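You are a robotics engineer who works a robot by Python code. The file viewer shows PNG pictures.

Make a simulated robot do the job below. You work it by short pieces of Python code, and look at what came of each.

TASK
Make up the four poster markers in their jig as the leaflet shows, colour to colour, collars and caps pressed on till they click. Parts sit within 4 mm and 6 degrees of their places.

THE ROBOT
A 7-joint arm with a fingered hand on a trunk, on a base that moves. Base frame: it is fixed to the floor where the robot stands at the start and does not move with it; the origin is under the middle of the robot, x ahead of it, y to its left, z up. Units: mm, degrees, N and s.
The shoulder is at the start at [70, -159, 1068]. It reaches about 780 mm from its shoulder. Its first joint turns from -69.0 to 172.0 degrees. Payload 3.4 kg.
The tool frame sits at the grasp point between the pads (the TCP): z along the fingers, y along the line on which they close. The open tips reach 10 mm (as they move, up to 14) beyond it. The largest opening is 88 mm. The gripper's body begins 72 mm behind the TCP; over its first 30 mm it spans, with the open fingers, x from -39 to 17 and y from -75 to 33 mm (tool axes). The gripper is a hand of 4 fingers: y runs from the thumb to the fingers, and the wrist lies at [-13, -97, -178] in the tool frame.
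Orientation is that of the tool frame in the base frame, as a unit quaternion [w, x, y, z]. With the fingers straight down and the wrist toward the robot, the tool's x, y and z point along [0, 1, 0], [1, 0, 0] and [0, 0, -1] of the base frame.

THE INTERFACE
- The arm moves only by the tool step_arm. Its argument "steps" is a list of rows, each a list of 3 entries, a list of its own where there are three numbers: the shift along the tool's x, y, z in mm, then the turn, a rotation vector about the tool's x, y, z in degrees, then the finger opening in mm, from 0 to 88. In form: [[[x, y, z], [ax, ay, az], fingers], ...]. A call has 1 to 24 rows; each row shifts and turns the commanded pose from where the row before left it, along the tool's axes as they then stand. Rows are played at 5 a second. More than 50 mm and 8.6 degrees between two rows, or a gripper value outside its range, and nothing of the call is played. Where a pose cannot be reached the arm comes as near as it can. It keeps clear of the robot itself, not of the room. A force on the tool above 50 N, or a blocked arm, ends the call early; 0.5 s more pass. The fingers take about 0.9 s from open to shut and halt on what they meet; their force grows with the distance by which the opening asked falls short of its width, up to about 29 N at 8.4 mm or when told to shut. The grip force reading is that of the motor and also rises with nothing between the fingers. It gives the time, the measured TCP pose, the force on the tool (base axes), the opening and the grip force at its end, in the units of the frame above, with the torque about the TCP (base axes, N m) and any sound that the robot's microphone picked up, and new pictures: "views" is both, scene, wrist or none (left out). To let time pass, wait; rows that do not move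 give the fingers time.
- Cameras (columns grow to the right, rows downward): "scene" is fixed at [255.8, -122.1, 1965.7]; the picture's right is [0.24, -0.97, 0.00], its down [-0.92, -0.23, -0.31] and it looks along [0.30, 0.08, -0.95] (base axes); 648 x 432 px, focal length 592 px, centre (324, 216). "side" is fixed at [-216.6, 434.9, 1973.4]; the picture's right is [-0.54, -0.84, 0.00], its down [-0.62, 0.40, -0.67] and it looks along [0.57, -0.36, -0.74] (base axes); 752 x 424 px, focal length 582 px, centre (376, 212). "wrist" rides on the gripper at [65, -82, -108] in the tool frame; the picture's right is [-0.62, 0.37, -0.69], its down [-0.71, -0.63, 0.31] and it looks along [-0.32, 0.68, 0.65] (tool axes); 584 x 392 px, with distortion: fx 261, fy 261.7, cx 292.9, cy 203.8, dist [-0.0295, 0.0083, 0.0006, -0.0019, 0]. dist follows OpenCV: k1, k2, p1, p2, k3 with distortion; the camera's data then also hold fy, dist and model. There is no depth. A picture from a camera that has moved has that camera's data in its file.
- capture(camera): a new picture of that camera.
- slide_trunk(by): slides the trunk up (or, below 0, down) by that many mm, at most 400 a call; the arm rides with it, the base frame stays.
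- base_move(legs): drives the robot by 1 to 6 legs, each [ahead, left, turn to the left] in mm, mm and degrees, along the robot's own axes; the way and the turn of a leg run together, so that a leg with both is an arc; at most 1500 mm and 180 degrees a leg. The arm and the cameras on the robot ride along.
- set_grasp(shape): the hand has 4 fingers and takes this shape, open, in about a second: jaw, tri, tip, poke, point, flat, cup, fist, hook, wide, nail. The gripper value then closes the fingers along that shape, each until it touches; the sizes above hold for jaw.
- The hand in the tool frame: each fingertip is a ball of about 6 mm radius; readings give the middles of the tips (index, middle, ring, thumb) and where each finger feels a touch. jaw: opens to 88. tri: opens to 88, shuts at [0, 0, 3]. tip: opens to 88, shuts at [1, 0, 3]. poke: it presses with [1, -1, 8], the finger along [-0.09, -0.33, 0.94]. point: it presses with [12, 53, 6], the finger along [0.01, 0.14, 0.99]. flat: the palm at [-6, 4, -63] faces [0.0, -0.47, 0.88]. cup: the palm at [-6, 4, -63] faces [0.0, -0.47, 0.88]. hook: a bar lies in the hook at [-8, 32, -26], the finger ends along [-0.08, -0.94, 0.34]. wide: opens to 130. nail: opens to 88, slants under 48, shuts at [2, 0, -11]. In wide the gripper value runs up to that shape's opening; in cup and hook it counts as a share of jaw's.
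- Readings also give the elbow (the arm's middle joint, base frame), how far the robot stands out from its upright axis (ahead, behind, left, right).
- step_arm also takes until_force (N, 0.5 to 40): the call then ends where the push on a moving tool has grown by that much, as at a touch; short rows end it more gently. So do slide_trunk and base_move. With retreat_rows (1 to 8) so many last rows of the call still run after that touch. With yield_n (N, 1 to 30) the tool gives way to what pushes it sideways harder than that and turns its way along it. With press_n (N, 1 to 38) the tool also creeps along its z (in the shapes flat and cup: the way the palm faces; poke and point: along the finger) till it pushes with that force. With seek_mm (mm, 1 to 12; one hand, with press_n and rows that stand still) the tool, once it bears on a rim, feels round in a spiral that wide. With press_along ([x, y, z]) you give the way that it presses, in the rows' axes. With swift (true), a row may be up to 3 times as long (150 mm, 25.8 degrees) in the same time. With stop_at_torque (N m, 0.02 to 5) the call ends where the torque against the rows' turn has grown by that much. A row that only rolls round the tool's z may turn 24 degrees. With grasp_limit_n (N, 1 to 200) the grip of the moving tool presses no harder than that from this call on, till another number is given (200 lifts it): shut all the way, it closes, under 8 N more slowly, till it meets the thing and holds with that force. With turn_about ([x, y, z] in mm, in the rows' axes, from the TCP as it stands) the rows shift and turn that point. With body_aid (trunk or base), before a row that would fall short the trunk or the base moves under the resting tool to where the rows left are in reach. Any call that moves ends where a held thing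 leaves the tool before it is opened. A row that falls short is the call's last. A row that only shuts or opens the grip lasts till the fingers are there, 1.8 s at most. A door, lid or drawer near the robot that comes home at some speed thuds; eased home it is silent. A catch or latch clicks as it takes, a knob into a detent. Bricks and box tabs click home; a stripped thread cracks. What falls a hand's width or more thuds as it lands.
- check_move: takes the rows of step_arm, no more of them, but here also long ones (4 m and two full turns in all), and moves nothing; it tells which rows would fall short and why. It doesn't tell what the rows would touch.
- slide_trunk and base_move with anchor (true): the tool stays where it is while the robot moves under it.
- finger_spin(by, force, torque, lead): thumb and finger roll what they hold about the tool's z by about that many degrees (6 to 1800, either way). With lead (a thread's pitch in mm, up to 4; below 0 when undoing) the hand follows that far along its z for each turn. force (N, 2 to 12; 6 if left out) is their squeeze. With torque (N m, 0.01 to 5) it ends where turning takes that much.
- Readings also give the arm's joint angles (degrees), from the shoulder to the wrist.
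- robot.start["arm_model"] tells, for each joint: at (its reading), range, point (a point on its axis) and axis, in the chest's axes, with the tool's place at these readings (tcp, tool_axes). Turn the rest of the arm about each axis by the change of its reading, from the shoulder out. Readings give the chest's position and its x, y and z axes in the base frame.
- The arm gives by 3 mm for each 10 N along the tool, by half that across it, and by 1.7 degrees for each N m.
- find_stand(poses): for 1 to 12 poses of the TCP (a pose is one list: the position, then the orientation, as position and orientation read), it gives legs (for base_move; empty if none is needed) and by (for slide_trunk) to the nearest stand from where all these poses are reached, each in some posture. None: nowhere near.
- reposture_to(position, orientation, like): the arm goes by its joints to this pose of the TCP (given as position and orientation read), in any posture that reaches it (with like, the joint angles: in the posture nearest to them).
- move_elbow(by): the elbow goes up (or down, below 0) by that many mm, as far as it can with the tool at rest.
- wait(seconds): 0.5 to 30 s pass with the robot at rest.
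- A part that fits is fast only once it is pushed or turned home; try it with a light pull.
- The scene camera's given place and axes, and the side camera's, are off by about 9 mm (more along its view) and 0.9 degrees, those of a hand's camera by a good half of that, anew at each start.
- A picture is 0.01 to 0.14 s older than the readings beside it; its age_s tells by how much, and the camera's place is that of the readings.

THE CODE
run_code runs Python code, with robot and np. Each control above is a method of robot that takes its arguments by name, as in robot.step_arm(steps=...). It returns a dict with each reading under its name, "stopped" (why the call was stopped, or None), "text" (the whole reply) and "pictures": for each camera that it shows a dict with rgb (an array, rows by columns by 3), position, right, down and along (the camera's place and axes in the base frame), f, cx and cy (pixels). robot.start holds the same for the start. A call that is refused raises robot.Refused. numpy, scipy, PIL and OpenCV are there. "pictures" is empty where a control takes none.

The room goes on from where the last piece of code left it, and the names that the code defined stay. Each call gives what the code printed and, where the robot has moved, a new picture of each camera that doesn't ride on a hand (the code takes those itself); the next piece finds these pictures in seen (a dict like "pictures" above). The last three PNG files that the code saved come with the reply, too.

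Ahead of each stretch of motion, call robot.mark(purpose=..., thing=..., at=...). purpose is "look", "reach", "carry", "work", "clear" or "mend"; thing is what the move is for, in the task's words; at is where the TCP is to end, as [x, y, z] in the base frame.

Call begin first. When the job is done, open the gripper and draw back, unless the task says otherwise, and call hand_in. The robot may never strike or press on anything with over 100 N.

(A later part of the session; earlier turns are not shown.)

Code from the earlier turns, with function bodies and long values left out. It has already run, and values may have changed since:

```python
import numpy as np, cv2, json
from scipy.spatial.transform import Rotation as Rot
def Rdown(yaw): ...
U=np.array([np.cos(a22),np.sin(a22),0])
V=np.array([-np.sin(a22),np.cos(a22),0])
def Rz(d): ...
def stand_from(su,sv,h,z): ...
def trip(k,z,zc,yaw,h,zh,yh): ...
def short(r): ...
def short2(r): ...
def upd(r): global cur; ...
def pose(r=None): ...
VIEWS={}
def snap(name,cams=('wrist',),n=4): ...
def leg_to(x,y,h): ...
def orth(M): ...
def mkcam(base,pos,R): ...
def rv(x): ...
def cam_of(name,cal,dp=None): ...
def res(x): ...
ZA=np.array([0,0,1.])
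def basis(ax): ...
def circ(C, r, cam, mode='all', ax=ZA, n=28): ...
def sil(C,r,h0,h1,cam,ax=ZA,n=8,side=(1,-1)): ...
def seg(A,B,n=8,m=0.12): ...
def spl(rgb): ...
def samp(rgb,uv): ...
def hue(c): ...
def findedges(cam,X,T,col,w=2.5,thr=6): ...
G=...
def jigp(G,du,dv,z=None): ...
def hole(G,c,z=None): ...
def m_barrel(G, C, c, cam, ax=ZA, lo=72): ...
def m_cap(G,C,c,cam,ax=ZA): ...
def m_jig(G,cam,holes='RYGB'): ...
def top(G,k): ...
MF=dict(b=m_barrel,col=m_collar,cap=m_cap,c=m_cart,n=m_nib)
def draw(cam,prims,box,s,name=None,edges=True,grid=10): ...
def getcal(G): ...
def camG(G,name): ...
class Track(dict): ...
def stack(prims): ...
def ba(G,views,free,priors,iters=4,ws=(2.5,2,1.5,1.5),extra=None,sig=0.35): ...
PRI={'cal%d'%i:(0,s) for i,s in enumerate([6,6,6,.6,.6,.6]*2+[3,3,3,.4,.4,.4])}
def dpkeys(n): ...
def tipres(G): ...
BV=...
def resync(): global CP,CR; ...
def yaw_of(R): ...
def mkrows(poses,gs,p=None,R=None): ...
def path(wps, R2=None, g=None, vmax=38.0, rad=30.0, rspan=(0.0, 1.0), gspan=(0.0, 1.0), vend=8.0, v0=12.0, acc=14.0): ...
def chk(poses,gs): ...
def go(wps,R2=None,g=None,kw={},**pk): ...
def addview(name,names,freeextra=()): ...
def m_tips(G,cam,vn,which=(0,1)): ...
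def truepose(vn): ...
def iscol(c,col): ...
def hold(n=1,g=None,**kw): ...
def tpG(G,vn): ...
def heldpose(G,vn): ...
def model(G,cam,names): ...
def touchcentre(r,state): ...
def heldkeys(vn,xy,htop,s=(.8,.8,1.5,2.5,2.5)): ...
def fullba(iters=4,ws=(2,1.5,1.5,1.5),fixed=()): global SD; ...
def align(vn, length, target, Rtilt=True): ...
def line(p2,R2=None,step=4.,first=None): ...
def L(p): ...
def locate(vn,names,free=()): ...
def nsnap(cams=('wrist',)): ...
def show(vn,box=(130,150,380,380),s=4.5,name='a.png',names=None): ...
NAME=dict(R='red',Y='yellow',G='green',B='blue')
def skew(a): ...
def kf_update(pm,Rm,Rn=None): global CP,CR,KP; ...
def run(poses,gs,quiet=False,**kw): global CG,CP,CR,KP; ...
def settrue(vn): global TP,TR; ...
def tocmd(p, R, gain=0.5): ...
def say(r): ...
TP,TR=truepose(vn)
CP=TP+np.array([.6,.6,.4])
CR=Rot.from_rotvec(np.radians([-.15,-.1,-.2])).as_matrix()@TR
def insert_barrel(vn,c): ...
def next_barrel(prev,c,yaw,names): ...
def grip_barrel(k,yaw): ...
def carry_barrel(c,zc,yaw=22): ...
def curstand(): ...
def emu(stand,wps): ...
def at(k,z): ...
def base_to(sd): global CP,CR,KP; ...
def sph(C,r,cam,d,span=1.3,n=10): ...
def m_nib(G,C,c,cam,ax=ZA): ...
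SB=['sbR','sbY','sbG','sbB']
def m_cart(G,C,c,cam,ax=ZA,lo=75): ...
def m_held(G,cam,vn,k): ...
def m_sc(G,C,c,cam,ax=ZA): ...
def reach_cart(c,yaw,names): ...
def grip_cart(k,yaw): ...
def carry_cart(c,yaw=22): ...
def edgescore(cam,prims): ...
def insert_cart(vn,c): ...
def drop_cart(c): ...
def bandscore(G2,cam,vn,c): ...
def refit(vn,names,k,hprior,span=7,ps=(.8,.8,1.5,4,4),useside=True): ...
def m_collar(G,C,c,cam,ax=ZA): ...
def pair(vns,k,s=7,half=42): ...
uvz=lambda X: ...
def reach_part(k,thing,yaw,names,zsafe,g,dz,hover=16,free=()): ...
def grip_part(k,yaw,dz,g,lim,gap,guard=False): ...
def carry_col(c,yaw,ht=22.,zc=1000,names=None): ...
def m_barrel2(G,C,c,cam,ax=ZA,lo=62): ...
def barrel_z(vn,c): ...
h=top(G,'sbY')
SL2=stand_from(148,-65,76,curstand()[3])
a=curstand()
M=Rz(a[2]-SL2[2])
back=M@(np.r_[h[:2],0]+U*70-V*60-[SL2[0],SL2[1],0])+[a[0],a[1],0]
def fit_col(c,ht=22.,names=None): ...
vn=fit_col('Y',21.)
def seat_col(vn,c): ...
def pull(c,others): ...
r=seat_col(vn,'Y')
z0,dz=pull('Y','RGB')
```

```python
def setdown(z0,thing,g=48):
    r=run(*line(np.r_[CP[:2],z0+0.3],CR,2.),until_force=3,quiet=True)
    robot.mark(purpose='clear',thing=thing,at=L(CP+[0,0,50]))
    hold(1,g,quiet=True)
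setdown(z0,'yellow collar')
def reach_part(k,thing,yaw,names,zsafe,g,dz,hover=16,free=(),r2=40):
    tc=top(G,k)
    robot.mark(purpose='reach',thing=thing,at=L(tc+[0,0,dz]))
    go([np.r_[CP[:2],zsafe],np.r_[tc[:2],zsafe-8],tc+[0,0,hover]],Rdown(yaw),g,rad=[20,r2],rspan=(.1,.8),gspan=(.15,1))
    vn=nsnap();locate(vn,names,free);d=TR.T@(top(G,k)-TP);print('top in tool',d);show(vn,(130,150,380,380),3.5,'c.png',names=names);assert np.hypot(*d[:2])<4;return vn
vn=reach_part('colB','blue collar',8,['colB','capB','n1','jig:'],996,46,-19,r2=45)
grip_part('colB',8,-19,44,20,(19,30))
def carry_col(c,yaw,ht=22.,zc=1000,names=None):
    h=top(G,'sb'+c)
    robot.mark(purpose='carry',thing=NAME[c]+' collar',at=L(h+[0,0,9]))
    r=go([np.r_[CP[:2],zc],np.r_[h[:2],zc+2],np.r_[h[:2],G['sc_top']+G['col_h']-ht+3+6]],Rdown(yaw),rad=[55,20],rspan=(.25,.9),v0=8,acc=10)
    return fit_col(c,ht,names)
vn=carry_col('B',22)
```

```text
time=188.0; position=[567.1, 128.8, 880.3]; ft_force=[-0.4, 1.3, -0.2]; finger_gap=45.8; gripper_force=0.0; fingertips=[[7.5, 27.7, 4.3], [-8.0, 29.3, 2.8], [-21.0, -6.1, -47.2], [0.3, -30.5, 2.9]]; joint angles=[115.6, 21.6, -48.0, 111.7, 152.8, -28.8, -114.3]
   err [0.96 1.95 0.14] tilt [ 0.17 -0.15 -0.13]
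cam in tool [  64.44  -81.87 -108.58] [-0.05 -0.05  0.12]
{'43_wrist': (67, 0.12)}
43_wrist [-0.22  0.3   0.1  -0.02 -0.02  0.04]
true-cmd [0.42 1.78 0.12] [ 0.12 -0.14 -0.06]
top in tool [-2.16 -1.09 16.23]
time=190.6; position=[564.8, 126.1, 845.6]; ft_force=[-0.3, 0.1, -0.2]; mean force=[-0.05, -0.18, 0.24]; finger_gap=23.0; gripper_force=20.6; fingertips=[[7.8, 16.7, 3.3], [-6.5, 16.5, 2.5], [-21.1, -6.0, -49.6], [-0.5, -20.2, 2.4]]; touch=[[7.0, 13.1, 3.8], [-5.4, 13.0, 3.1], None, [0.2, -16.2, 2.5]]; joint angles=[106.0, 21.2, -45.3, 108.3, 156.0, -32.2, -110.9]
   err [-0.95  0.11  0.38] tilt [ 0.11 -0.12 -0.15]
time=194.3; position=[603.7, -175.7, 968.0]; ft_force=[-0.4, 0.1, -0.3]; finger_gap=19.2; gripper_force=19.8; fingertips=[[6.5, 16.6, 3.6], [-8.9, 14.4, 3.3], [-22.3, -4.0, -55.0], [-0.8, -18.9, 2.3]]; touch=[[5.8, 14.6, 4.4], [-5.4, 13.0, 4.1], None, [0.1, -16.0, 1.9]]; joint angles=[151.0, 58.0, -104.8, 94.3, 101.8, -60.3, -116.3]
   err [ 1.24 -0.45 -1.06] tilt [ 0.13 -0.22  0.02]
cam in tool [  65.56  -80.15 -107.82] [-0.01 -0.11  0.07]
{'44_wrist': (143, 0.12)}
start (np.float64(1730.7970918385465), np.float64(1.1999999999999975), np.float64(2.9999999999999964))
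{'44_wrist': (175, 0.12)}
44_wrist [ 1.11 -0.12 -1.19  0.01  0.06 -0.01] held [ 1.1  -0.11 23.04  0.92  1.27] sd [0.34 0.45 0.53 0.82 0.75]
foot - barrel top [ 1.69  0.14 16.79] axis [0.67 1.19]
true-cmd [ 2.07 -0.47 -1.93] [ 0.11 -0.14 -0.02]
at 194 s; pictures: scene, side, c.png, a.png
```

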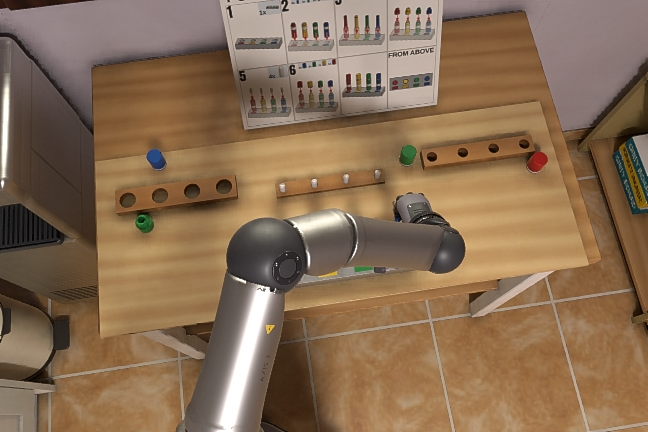

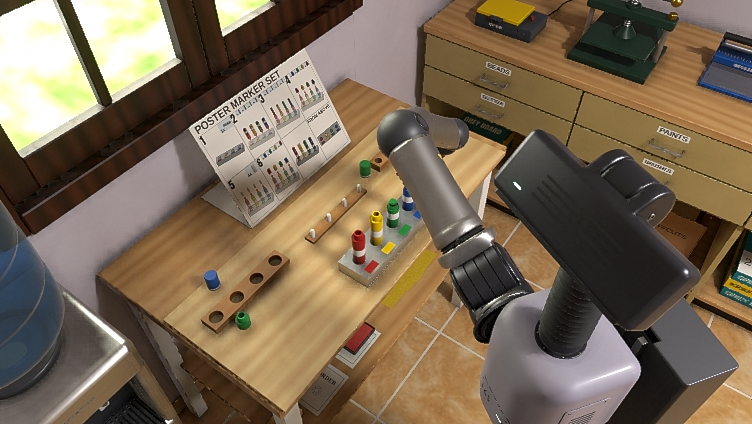

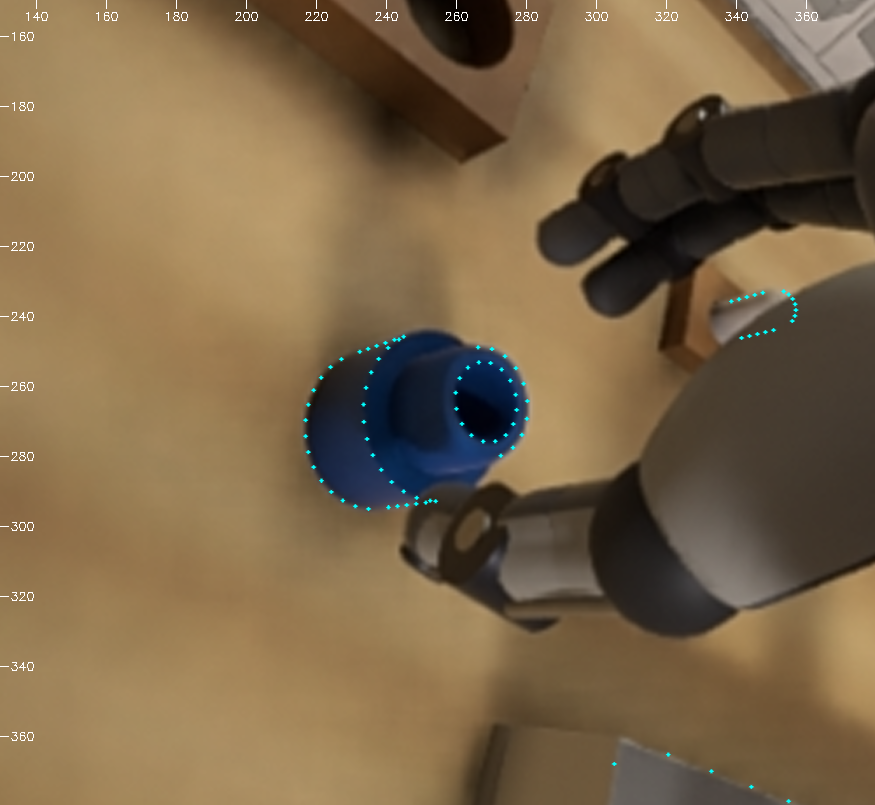

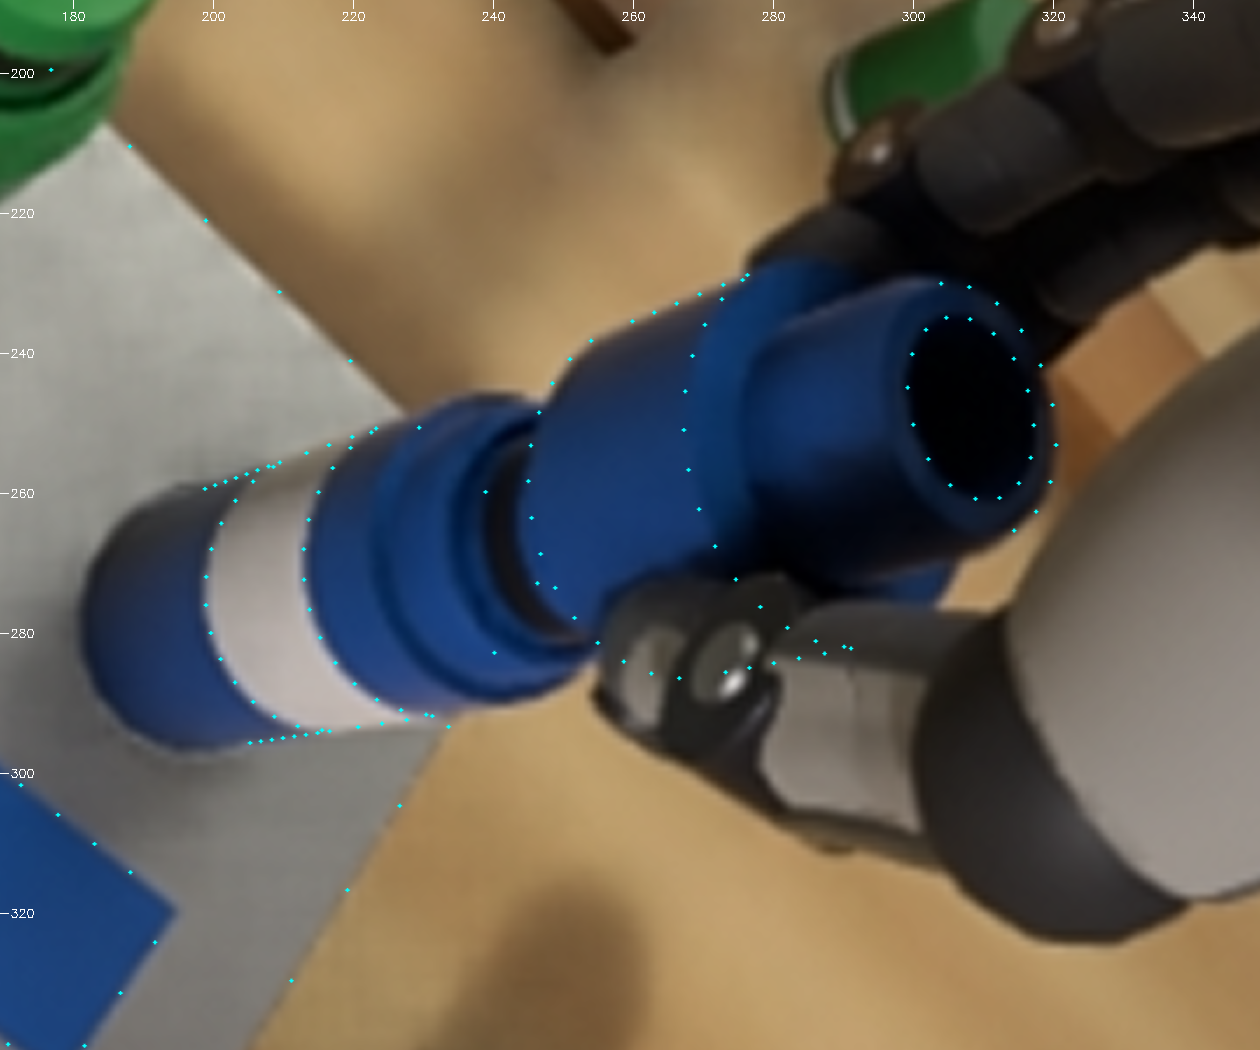

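```python
r=seat_col(vn,'B')
assert r.get('heard')
z0,dz=pull('B','RGY');assert dz>2
setdown(z0,'blue collar')
vn=reach_part('colG','green collar',80,['colG','capB'],996,40,-19,r2=70)
```

```text
true-cmd [ 2.07 -0.47 -1.93] [ 0.11 -0.14 -0.02]
stopped=stopped in row 13: the force on the tool changed by as much as was asked; the commanded pose now lies on the row's line, as far along as the tool got; time=197.3; position=[603.6, -177.4, 943.3]; ft_force=[0.1, 0.3, 0.9]; finger_gap=19.1; gripper_force=20.2; fingertips=[[7.8, 16.6, 4.2], [-8.9, 14.4, 3.3], [-22.3, -4.0, -55.0], [-0.8, -18.9, 2.3]]; touch=[[6.9, 14.0, 4.0], [-5.2, 13.1, 9.7], None, [0.1, -16.2, 2.9]]; joint angles=[148.2, 62.2, -102.2, 93.1, 106.3, -62.2, -119.0]; heard=snap
   err [ 1.7  -1.34  8.32] tilt [-0.04 -0.07  0.  ]
foot below barrel top 7.679033711419606 heard snap
time=198.2; position=[602.2, -178.0, 947.3]; ft_force=[0.7, -0.2, -0.3]; finger_gap=19.2; gripper_force=20.4; fingertips=[[7.8, 16.6, 4.2], [-8.9, 14.4, 3.3], [-22.3, -4.0, -55.0], [-0.8, -18.9, 2.3]]; touch=[[6.9, 14.1, 4.4], [-5.3, 13.5, 9.5], None, [0.8, -15.6, 2.0]]; joint angles=[148.0, 61.7, -102.7, 93.4, 106.0, -62.6, -118.5]
cam in tool [  66.36  -81.15 -108.19] [0.03 0.1  0.08]
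{'45_wrist': (115, 0.12)}
45_wrist [ 0.39  0.29 -1.07  0.03  0.03  0.04]
true-cmd [ 0.29 -1.   -1.81] [ 0.08 -0.08  0.04]
{'45_wrist': (32, 0.31)}
hand risen 2.930821180660473 barrel risen by 3.25776758545976
time=205.8; position=[532.5, 318.7, 879.6]; ft_force=[0.7, -0.2, -0.4]; finger_gap=39.8; gripper_force=0.1; fingertips=[[7.6, 26.5, 3.4], [-7.7, 24.6, 2.6], [-20.5, -5.6, -47.2], [-0.1, -26.9, 1.6]]; joint angles=[113.1, 24.7, -36.8, 84.4, 101.1, -44.3, -122.7]
   err [ 1.48 -1.33 -0.56] tilt [-0.01 -0.11  0.02]
cam in tool [  64.76  -80.77 -108.94] [ 0.06 -0.05  0.13]
{'46_wrist': (77, 0.25)}
46_wrist [ 0.18  0.77 -0.55 -0.02  0.06 -0.03]
true-cmd [ 1.2  -0.33 -0.83] [-0.01 -0.03  0.02]
top in tool [ 1.75  0.27 14.89]
at 206 s; pictures: scene, side, b.png, c.png
```

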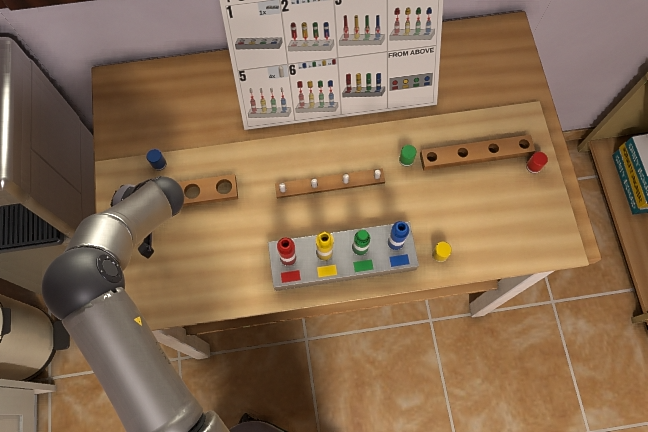

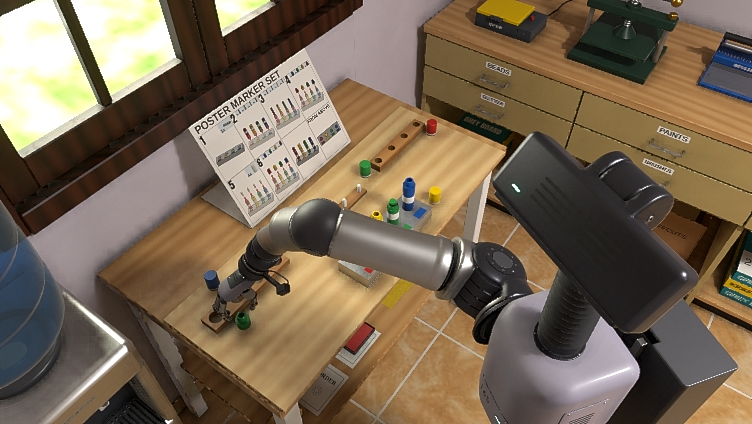

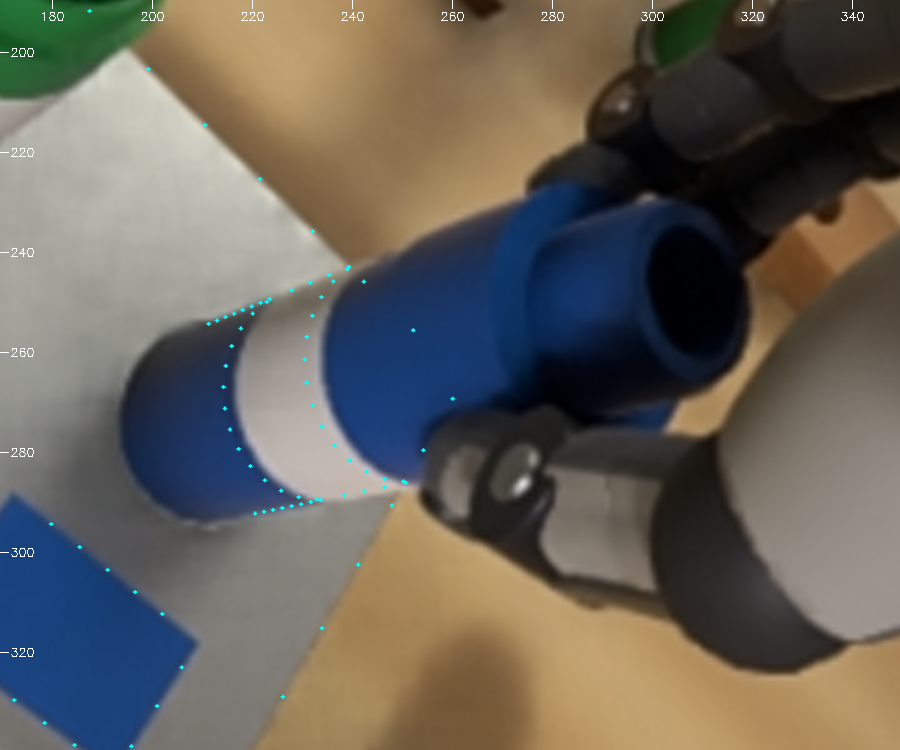

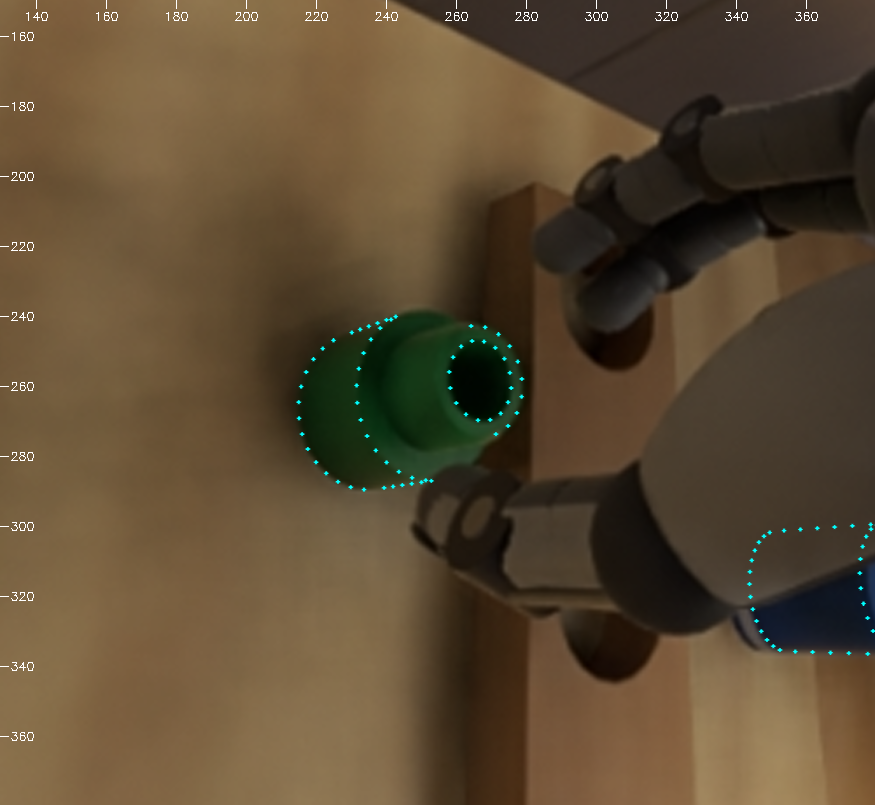

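```python
grip_part('colG',80,-18.5,40,20,(19,30),guard=True)
vn=carry_col('G',22,ht=21.5,zc=1002)
```

```text
time=209.3; position=[528.9, 321.3, 845.8]; ft_force=[-0.5, 0.5, 0.5]; mean force=[-0.54, -0.16, 0.75]; finger_gap=24.3; gripper_force=16.5; fingertips=[[7.8, 15.8, 3.5], [-7.8, 17.6, 3.6], [-21.0, -5.8, -51.3], [1.3, -19.1, 1.1]]; touch=[[6.3, 13.4, 2.8], [-7.0, 15.2, 3.5], None, [-0.1, -15.0, 1.5]]; joint angles=[107.4, 26.8, -32.4, 80.5, 104.1, -42.7, -125.5]
   err [-1.11  0.68 -0.47] tilt [-0.04 -0.12  0.  ]
time=214.6; position=[576.8, -111.1, 970.2]; ft_force=[-0.1, 0.2, -0.3]; finger_gap=21.6; gripper_force=20.6; fingertips=[[7.3, 15.9, 2.7], [-7.8, 17.6, 3.6], [-20.8, -3.9, -54.3], [-1.1, -17.6, 2.6]]; touch=[[5.3, 14.0, 3.4], [-8.3, 15.5, 2.9], None, [-1.1, -15.3, 1.4]]; joint angles=[148.2, 46.6, -95.3, 109.4, 106.1, -54.0, -122.5]
   err [ 0.33 -0.46  0.64] tilt [-0.22 -0.13  0.17]
cam in tool [  65.28  -80.47 -109.74] [0.13 0.07 0.04]
{'47_wrist': (179, 0.25)}
start (np.float64(973.8391480175025), np.float64(-2.4000000000000004), np.float64(0.5999999999999979))
{'47_wrist': (206, 0.25)}
47_wrist [ 0.66  0.63 -0.02  0.01  0.    0.02] held [-2.11  0.26 21.96  0.42  0.  ] sd [0.36 0.48 0.56 0.83 0.94]
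foot - barrel top [ 2.11 -1.84 19.09] axis [-0.28  0.61]
true-cmd [0.89 0.22 0.4 ] [-0.19 -0.11  0.17]
at 215 s; pictures: scene, side, a.png
```

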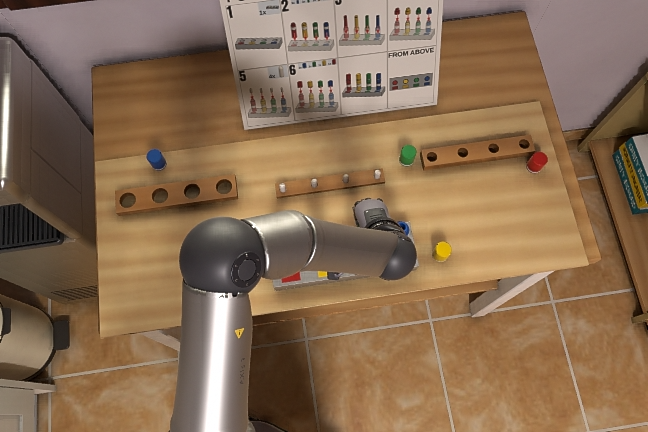

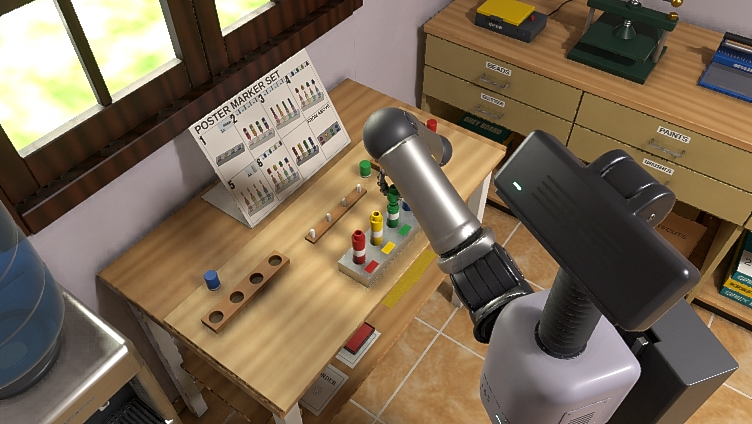

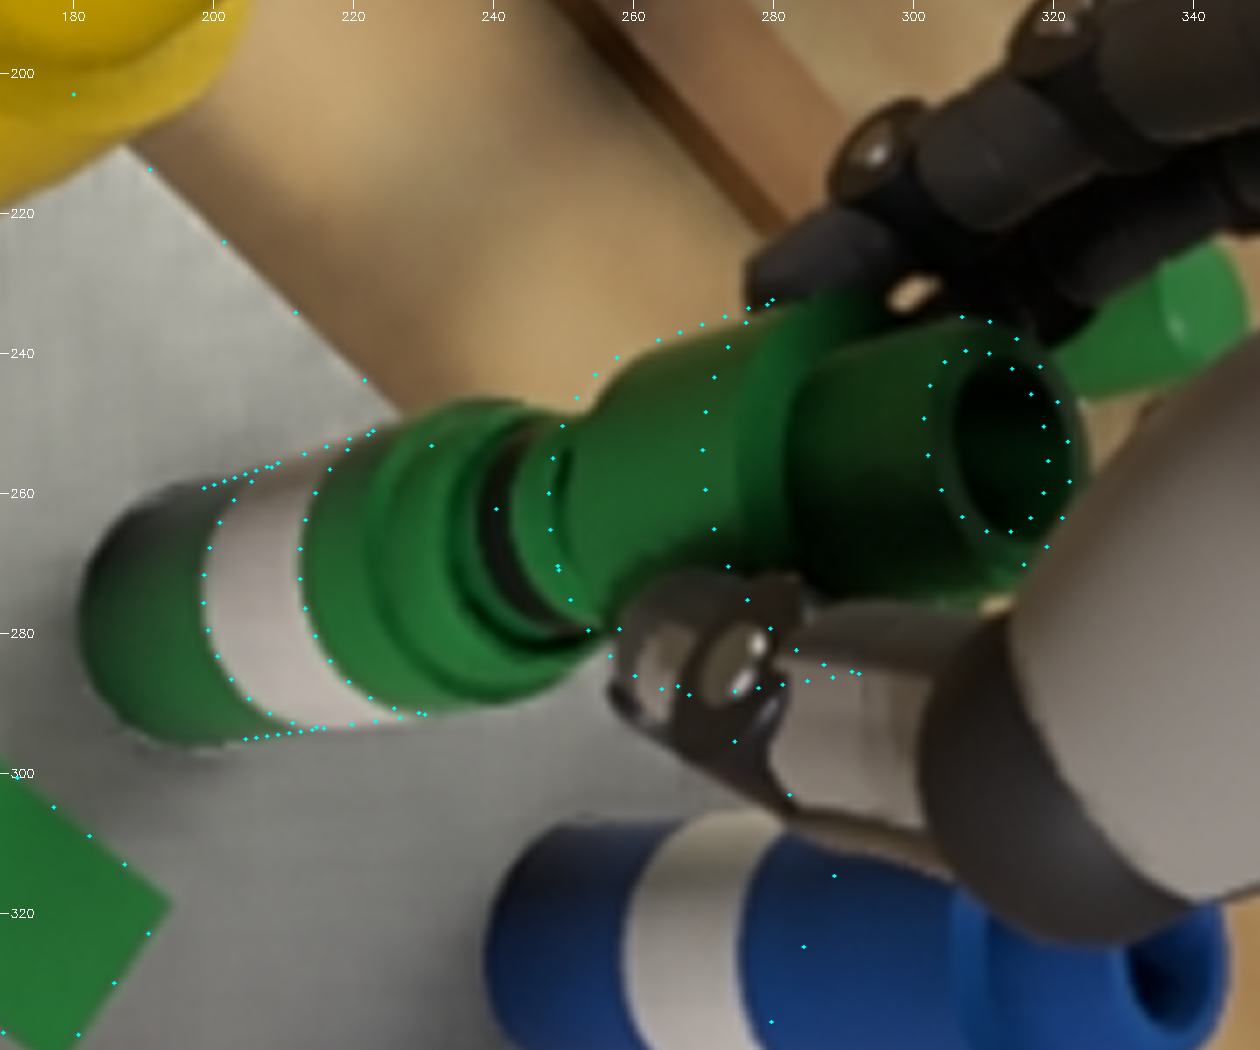

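```python
def refit(vn,names,k,hprior,span=7,ps=(.8,.8,1.5,4,4),useside=True):
    hk=heldkeys(vn,*hprior,s=ps);ks=dpkeys(vn);pr={**PRI,**{q:(0,1.2 if i<3 else .15) for i,q in enumerate(ks)}}
    ba(G,{vn:names},ks,pr,3,ws=(4,2.5,2))
    nm='held:%s:%s'%(vn,k);BV[vn]=names+[nm];vs={vn:BV[vn]};cam=camG(G,vn)
    m=np.array([G[q] for q in hk]);sg=np.array(ps)
    def f(x):
        G2=dict(G);G2.update(zip(hk,x));s=edgescore(cam,model(G2,cam,[nm]))
        if k[:-1]=='c': s+=bandscore(G2,cam,vn,k[-1])
        return s*(1-0.006*np.sum(((x-m)/sg)**2))
    rng=np.random.default_rng(0);X=m+rng.normal(size=(350,5))*sg*1.4;F=np.array([f(x) for x in X])
    for it in range(3):
        E=X[np.argsort(-F)[:8]];Xn=np.repeat(E,14,0)+rng.normal(size=(112,5))*sg*.45/(it+1);X=np.r_[X,Xn];F=np.r_[F,[f(x) for x in Xn]]
    G.update(zip(hk,X[np.argmax(F)]));print('start',F.max(),X[np.argmax(F)])
    sn=vn.replace('wrist','side')
    if sn in VIEWS and useside: vs[sn]=[nm]
    sd=ba(G,vs,ks+hk,pr,5,ws=(2.5,2,2,1.5))
    print(vn,np.array([G[q] for q in ks]),'held',np.array([G[q] for q in hk]),'sd',np.array([sd[q] for q in hk]))
    return heldpose(G,vn)
print(touchcentre(15.3,cur));h=top(G,'sbG')
C,ax=refit(vn,['jig:']+SB,'colG',hprior=(touchcentre(15.3,cur)*.8,22),ps=(1.3,.9,1.2,1.5,1.5),useside=False);print('foot - barrel top',C-ax*G['col_h']-h,'axis',np.degrees(ax[:2]))
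show(vn,(170,190,350,340),7,names=['held:%s:colG'%vn,'sbG']);
```

```text
[-2.68  0.66]
{'47_wrist': (179, 0.25)}
start 1786.3365271461023 [-3.54  1.44 22.32 -1.55  0.02]
{'47_wrist': (218, 0.12)}
47_wrist [ 0.67  0.63 -0.05  0.02  0.    0.02] held [-3.4   0.67 22.98 -0.9   0.52] sd [0.3  0.43 0.51 0.52 0.62]
foot - barrel top [ 2.75 -2.64 20.08] axis [ 0.7  -0.43]
at 215 s; pictures: a.png
```

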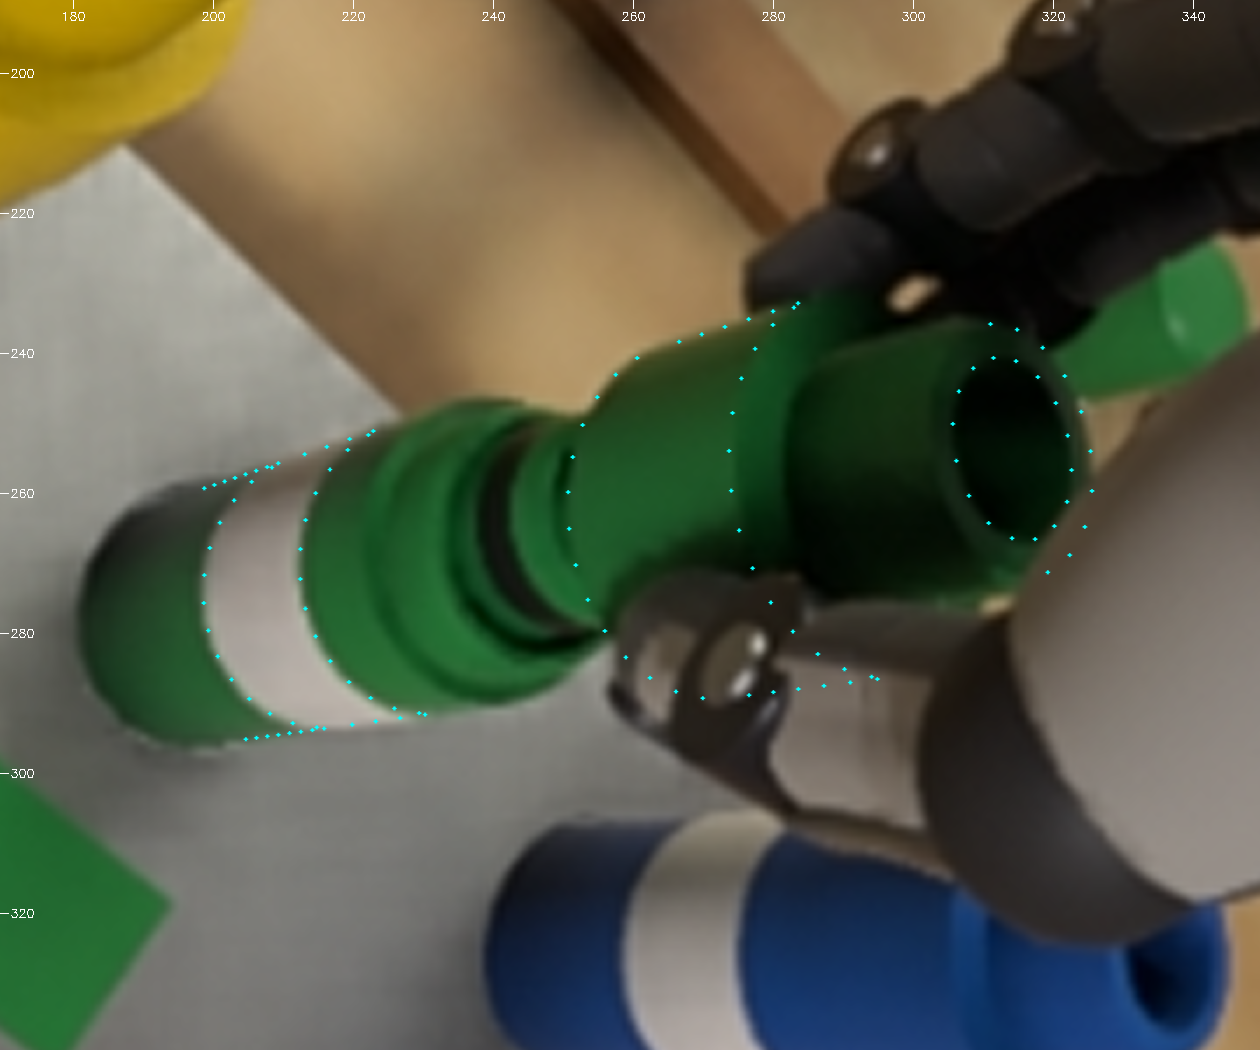

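```python
def tocmd(p,R,gain=.4):
    return p-gain*(TP-CP),Rot.from_rotvec(-gain*Rot.from_matrix(TR@CR.T).as_rotvec()).as_matrix()@R
r=seat_col(vn,'G')
assert r.get('heard')
z0,dz=pull('G','RYB');assert dz>2
setdown(z0,'green collar')
vn=nsnap();locate(vn,['jig:']+SB)
for c in 'RYGB':
    G['scol'+c+'x'],G['scol'+c+'y']=top(G,'sb'+c)[:2]
G['scol_top']=G['sb_top']-8+G['col_h']
def m_scol(G,C,c,cam,ax=ZA):
    return [(circ(C,G['col_ri'],cam,'all',ax,20),c),(circ(C,G['col_rt'],cam,'far',ax,20),c),(sil(C,G['col_r'],-G['col_h']+3,-G['col_hs']-2,cam,ax,6),c),(circ(C-ax*G['col_hs'],G['col_r'],cam,'near',ax),c)]
MF['scol']=m_scol
SCOL=['scol'+c for c in 'RYGB']
show(vn,(60,100,380,392),4,names=SCOL+SB);
```

```text
true-cmd [0.9  0.22 0.36] [-0.18 -0.11  0.17]
stopped=stopped in row 13: the force on the tool changed by as much as was asked; the commanded pose now lies on the row's line, as far along as the tool got; time=217.8; position=[574.6, -107.3, 941.4]; ft_force=[0.0, -0.5, 4.1]; finger_gap=22.0; gripper_force=19.8; fingertips=[[7.3, 15.9, 2.7], [-7.8, 17.6, 2.2], [-20.8, -3.9, -54.3], [-0.7, -19.5, 2.3]]; touch=[[4.3, 13.0, 2.9], [-8.4, 14.8, 1.7], None, [0.3, -15.3, 1.3]]; joint angles=[148.2, 50.2, -92.2, 109.3, 111.2, -52.4, -128.5]; heard=snap
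   err [0.44 0.5  7.52] tilt [0.12 0.12 0.05]
foot below barrel top 8.478483259862514 heard snap
time=218.8; position=[573.2, -106.6, 945.4]; ft_force=[-0.7, -0.4, -1.5]; finger_gap=22.0; gripper_force=20.4; fingertips=[[7.3, 15.9, 2.7], [-7.8, 17.6, 2.2], [-20.8, -3.9, -54.3], [-0.7, -19.5, 2.3]]; touch=[[4.8, 12.5, 3.7], [-7.3, 14.4, 2.2], None, [0.4, -15.2, 2.0]]; joint angles=[148.2, 49.5, -92.5, 110.0, 111.1, -52.6, -128.4]
cam in tool [  65.56  -81.21 -108.01] [ 0.18 -0.07  0.1 ]
{'48_wrist': (149, 0.37)}
48_wrist [-0.5  -0.72  0.97  0.04  0.18 -0.04]
true-cmd [-1.36  0.16  0.23] [0.14 0.27 0.  ]
{'48_wrist': (31, 0.25)}
hand risen 4.971133805433283 barrel risen by 1.222069631030763
Traceback (most recent call last):
  File "code60", line 6, in <module>
    z0,dz=pull('G','RYB');assert dz>2
                                 ^^^^
AssertionError
at 219 s; pictures: scene, side, b.png
```

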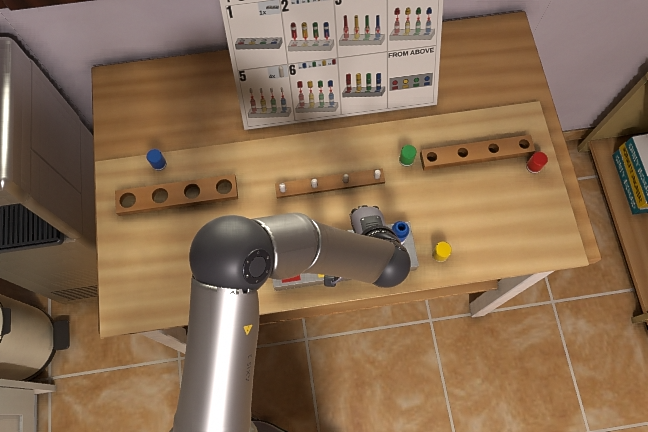

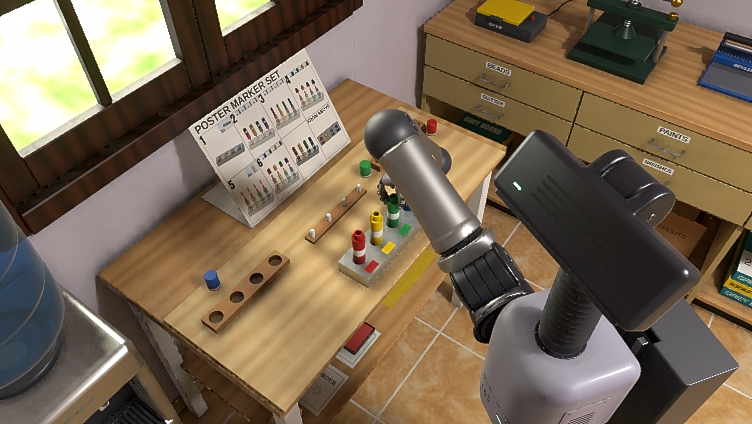

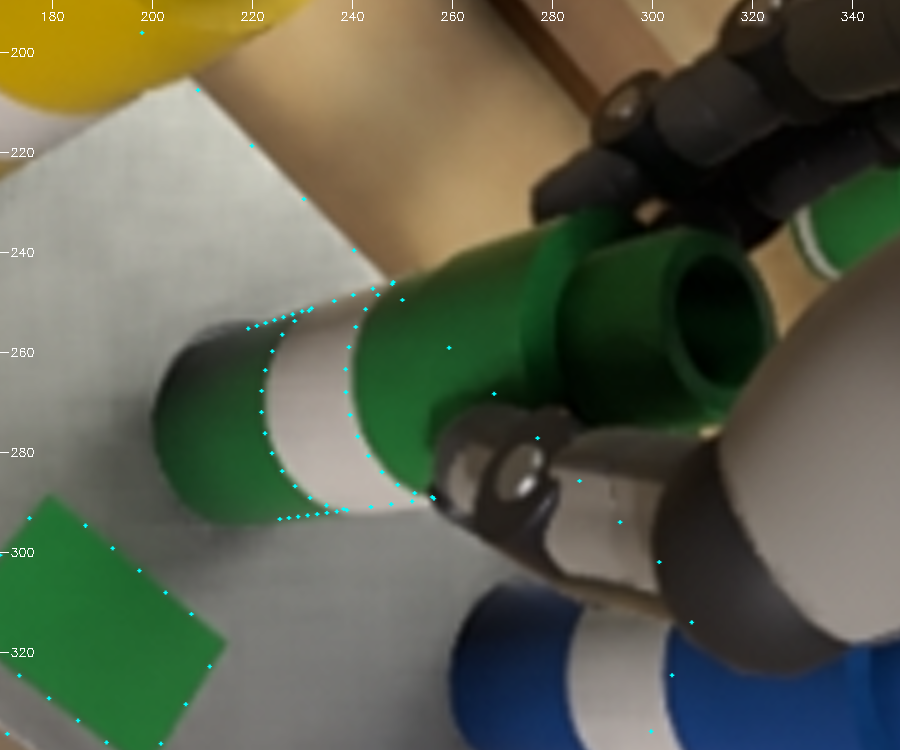

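```python
_mh=m_held
def m_held(G,cam,vn,k):
    if k.startswith('asm'):
        C,ax=heldpose(G,vn);c=k[-1]
        return m_scol(G,C,c,cam,ax)+m_barrel2(G,C-ax*(G['col_h']-G['ovl']),c,cam,ax)
    return _mh(G,cam,vn,k)
for vn_,c,xy in[('38_wrist','R',(1,1)),('42_wrist','Y',(1,0)),('45_wrist','B',(1,0)),('48_wrist','G',(-3.4,.6))]:
    G['ovl']=8.;hk=heldkeys(vn_,xy,22.5,(.7,.7,1,1.,1.))
    sd=ba(G,{vn_:['held:%s:asm%s'%(vn_,c)]},hk+['ovl'],PRI,6,ws=(4,3,2,1.5))
    C,ax=heldpose(G,vn_);print(c,'overlap %.2f +- %.2f'%(G['ovl'],sd['ovl']),np.array([G[k] for k in hk]),'collar top',C-top(G,'sb'+c))
show('48_wrist',(170,190,350,340),6,names=['held:48_wrist:asmG']);
```

```text
Traceback (most recent call last):
  File "code61", line 10, in <module>
    sd=ba(G,{vn_:['held:%s:asm%s'%(vn_,c)]},hk+['ovl'],PRI,6,ws=(4,3,2,1.5))
  File "code17", line 23, in ba
    Tk=Track(G);prims=model(Tk,cam,[nm]);mk=[k for k in Tk.used if k in idx]
                      ~~~~~^^^^^^^^^^^^^
  File "code22", line 17, in model
    elif k.startswith('held:'): out+=m_held(G,cam,*k.split(':')[1:])
                                     ~~~~~~^^^^^^^^^^^^^^^^^^^^^^^^^
  File "code61", line 6, in m_held
    return m_scol(G,C,c,cam,ax)+m_barrel2(G,C-ax*(G['col_h']-G['ovl']),c,cam,ax)
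           ^^^^^^
NameError: name 'm_scol' is not defined
at 219 s; pictures: none, as the robot has not moved
```

```python
for c in 'RYGB':
    G['scol'+c+'x'],G['scol'+c+'y']=top(G,'sb'+c)[:2]
G['scol_top']=G['sb_top']-8+G['col_h']
def m_scol(G,C,c,cam,ax=ZA):
    return [(circ(C,G['col_ri'],cam,'all',ax,20),c),(circ(C,G['col_rt'],cam,'far',ax,20),c),(sil(C,G['col_r'],-G['col_h']+3,-G['col_hs']-2,cam,ax,6),c),(circ(C-ax*G['col_hs'],G['col_r'],cam,'near',ax),c)]
MF['scol']=m_scol
SCOL=['scol'+c for c in 'RYGB']
for vn_,c,xy in[('38_wrist','R',(1,1)),('42_wrist','Y',(1,0)),('45_wrist','B',(1,0)),('48_wrist','G',(-3.4,.6))]:
    G['ovl']=8.;hk=heldkeys(vn_,xy,22.5,(.7,.7,1,1.,1.))
    sd=ba(G,{vn_:['held:%s:asm%s'%(vn_,c)]},hk+['ovl'],PRI,6,ws=(4,3,2,1.5))
    C,ax=heldpose(G,vn_);print(c,'overlap %.2f +- %.2f'%(G['ovl'],sd['ovl']),np.array([G[k] for k in hk]),'collar top',C-top(G,'sb'+c))
show('48_wrist',(170,190,350,340),6,names=['held:48_wrist:asmG']);
```

```text
{'38_wrist': (62, 0.12)}
R overlap 7.62 +- 0.66 [ 1.37  1.02 22.45  0.85  0.68] collar top [-0.99  0.44 32.69]
{'42_wrist': (44, 0.12)}
Y overlap 7.66 +- 0.71 [ 0.8  -0.1  22.58 -0.52  0.8 ] collar top [ 0.42 -0.28 33.54]
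{'45_wrist': (64, 0.12)}
B overlap 7.46 +- 0.67 [ 1.36  0.09 22.79  0.09  1.05] collar top [-0.23 -1.45 32.16]
{'48_wrist': (69, 0.12)}
G overlap 7.88 +- 0.61 [-3.36  0.59 22.81 -0.41  0.13] collar top [-2.01  0.44 32.34]
at 219 s; pictures: a.png
```

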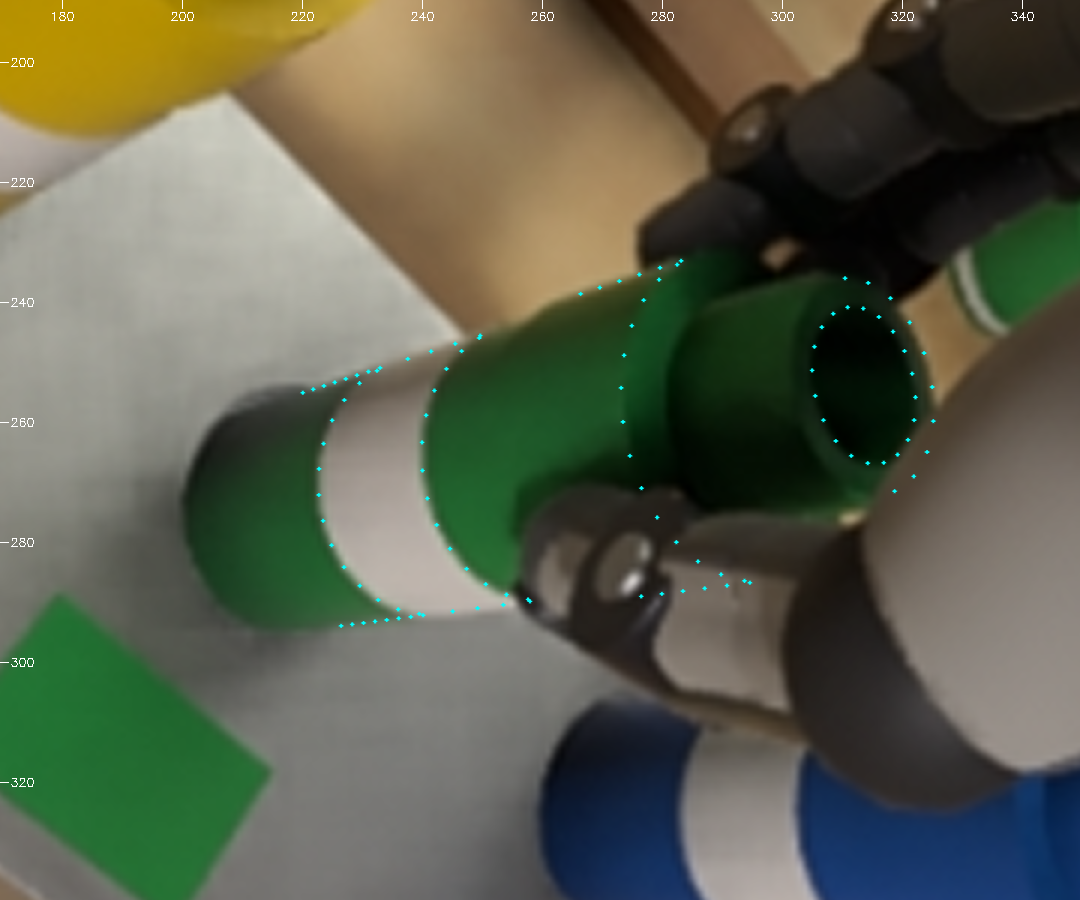

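```python
r=run(*line(np.r_[CP[:2]+[0.6,-0.2],z0+0.6],CR,2.),until_force=3,quiet=True)
robot.mark(purpose='clear',thing='green collar',at=L(CP+[0,0,50]))
hold(1,48,quiet=True)
tc=top(G,'n3')
robot.mark(purpose='reach',thing='nib',at=L(tc+[0,0,-6]))
go([np.r_[CP[:2],990],np.r_[CP[:2]+(tc[:2]-CP[:2])*.42,988]],Rdown(18),30,rad=16,rspan=(.3,1),gspan=(.45,1),vend=16)
VD=nsnap(('wrist','side'))
go([np.r_[tc[:2],950],tc+[0,0,15]],Rdown(14),28,rad=45,rspan=(0,.8))
vn=nsnap()
locate(VD,['jig:','scolY','scolR','sbY','n1','n2','n3','n4','capG'],['scolYx','scolYy','scol_top']);show(VD,(0,60,400,392),3.3,'a.png')
locate(vn,['n1','n2','n3','n4','capG']);print('top in tool',TR.T@(top(G,'n3')-TP),G['scol_top']);show(vn,(120,150,380,380),4.5,'b.png');
```

```text
time=222.7; position=[633.2, -84.5, 985.6]; ft_force=[0.3, -0.3, -0.1]; finger_gap=28.8; gripper_force=0.1; fingertips=[[7.5, 19.9, 3.8], [-7.9, 21.4, 3.4], [-20.7, -5.9, -47.5], [0.1, -18.8, 2.1]]; joint angles=[145.4, 45.4, -89.8, 99.2, 101.0, -46.1, -105.8]
   err [-0.82 -0.94 -2.4 ] tilt [-0.05  0.32 -0.27]
cam in tool [  65.17  -80.7  -109.59] [-0.05  0.03  0.14]
time=224.6; position=[717.9, -51.2, 876.4]; ft_force=[-0.1, 0.0, -0.7]; finger_gap=26.2; gripper_force=0.1; fingertips=[[7.5, 19.9, 3.8], [-6.5, 20.1, 3.5], [-21.0, -5.2, -46.5], [0.4, -19.9, 3.3]]; joint angles=[135.5, 67.5, -64.3, 68.9, 94.3, -26.5, -95.7]
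   err [ 1.81 -0.88 -0.53] tilt [ 0.25 -0.05  0.13]
cam in tool [  66.81  -82.39 -108.69] [ 0.03 -0.09  0.11]
{'49_wrist': (179, 0.25)}
49_wrist [ 0.84  0.06  0.75 -0.04 -0.14  0.04]
true-cmd [-82.37 -34.   109.51] [-0.1   0.19  3.76]
{'50_wrist': (81, 0.5)}
50_wrist [-0.12  0.14 -0.52 -0.09 -0.06 -0.09]
true-cmd [ 1.36 -0.62 -0.95] [ 0.14 -0.1   0.03]
top in tool [ 1.1  -1.49 13.95] 963.0053404604539
at 225 s; pictures: scene, side, a.png, b.png
```

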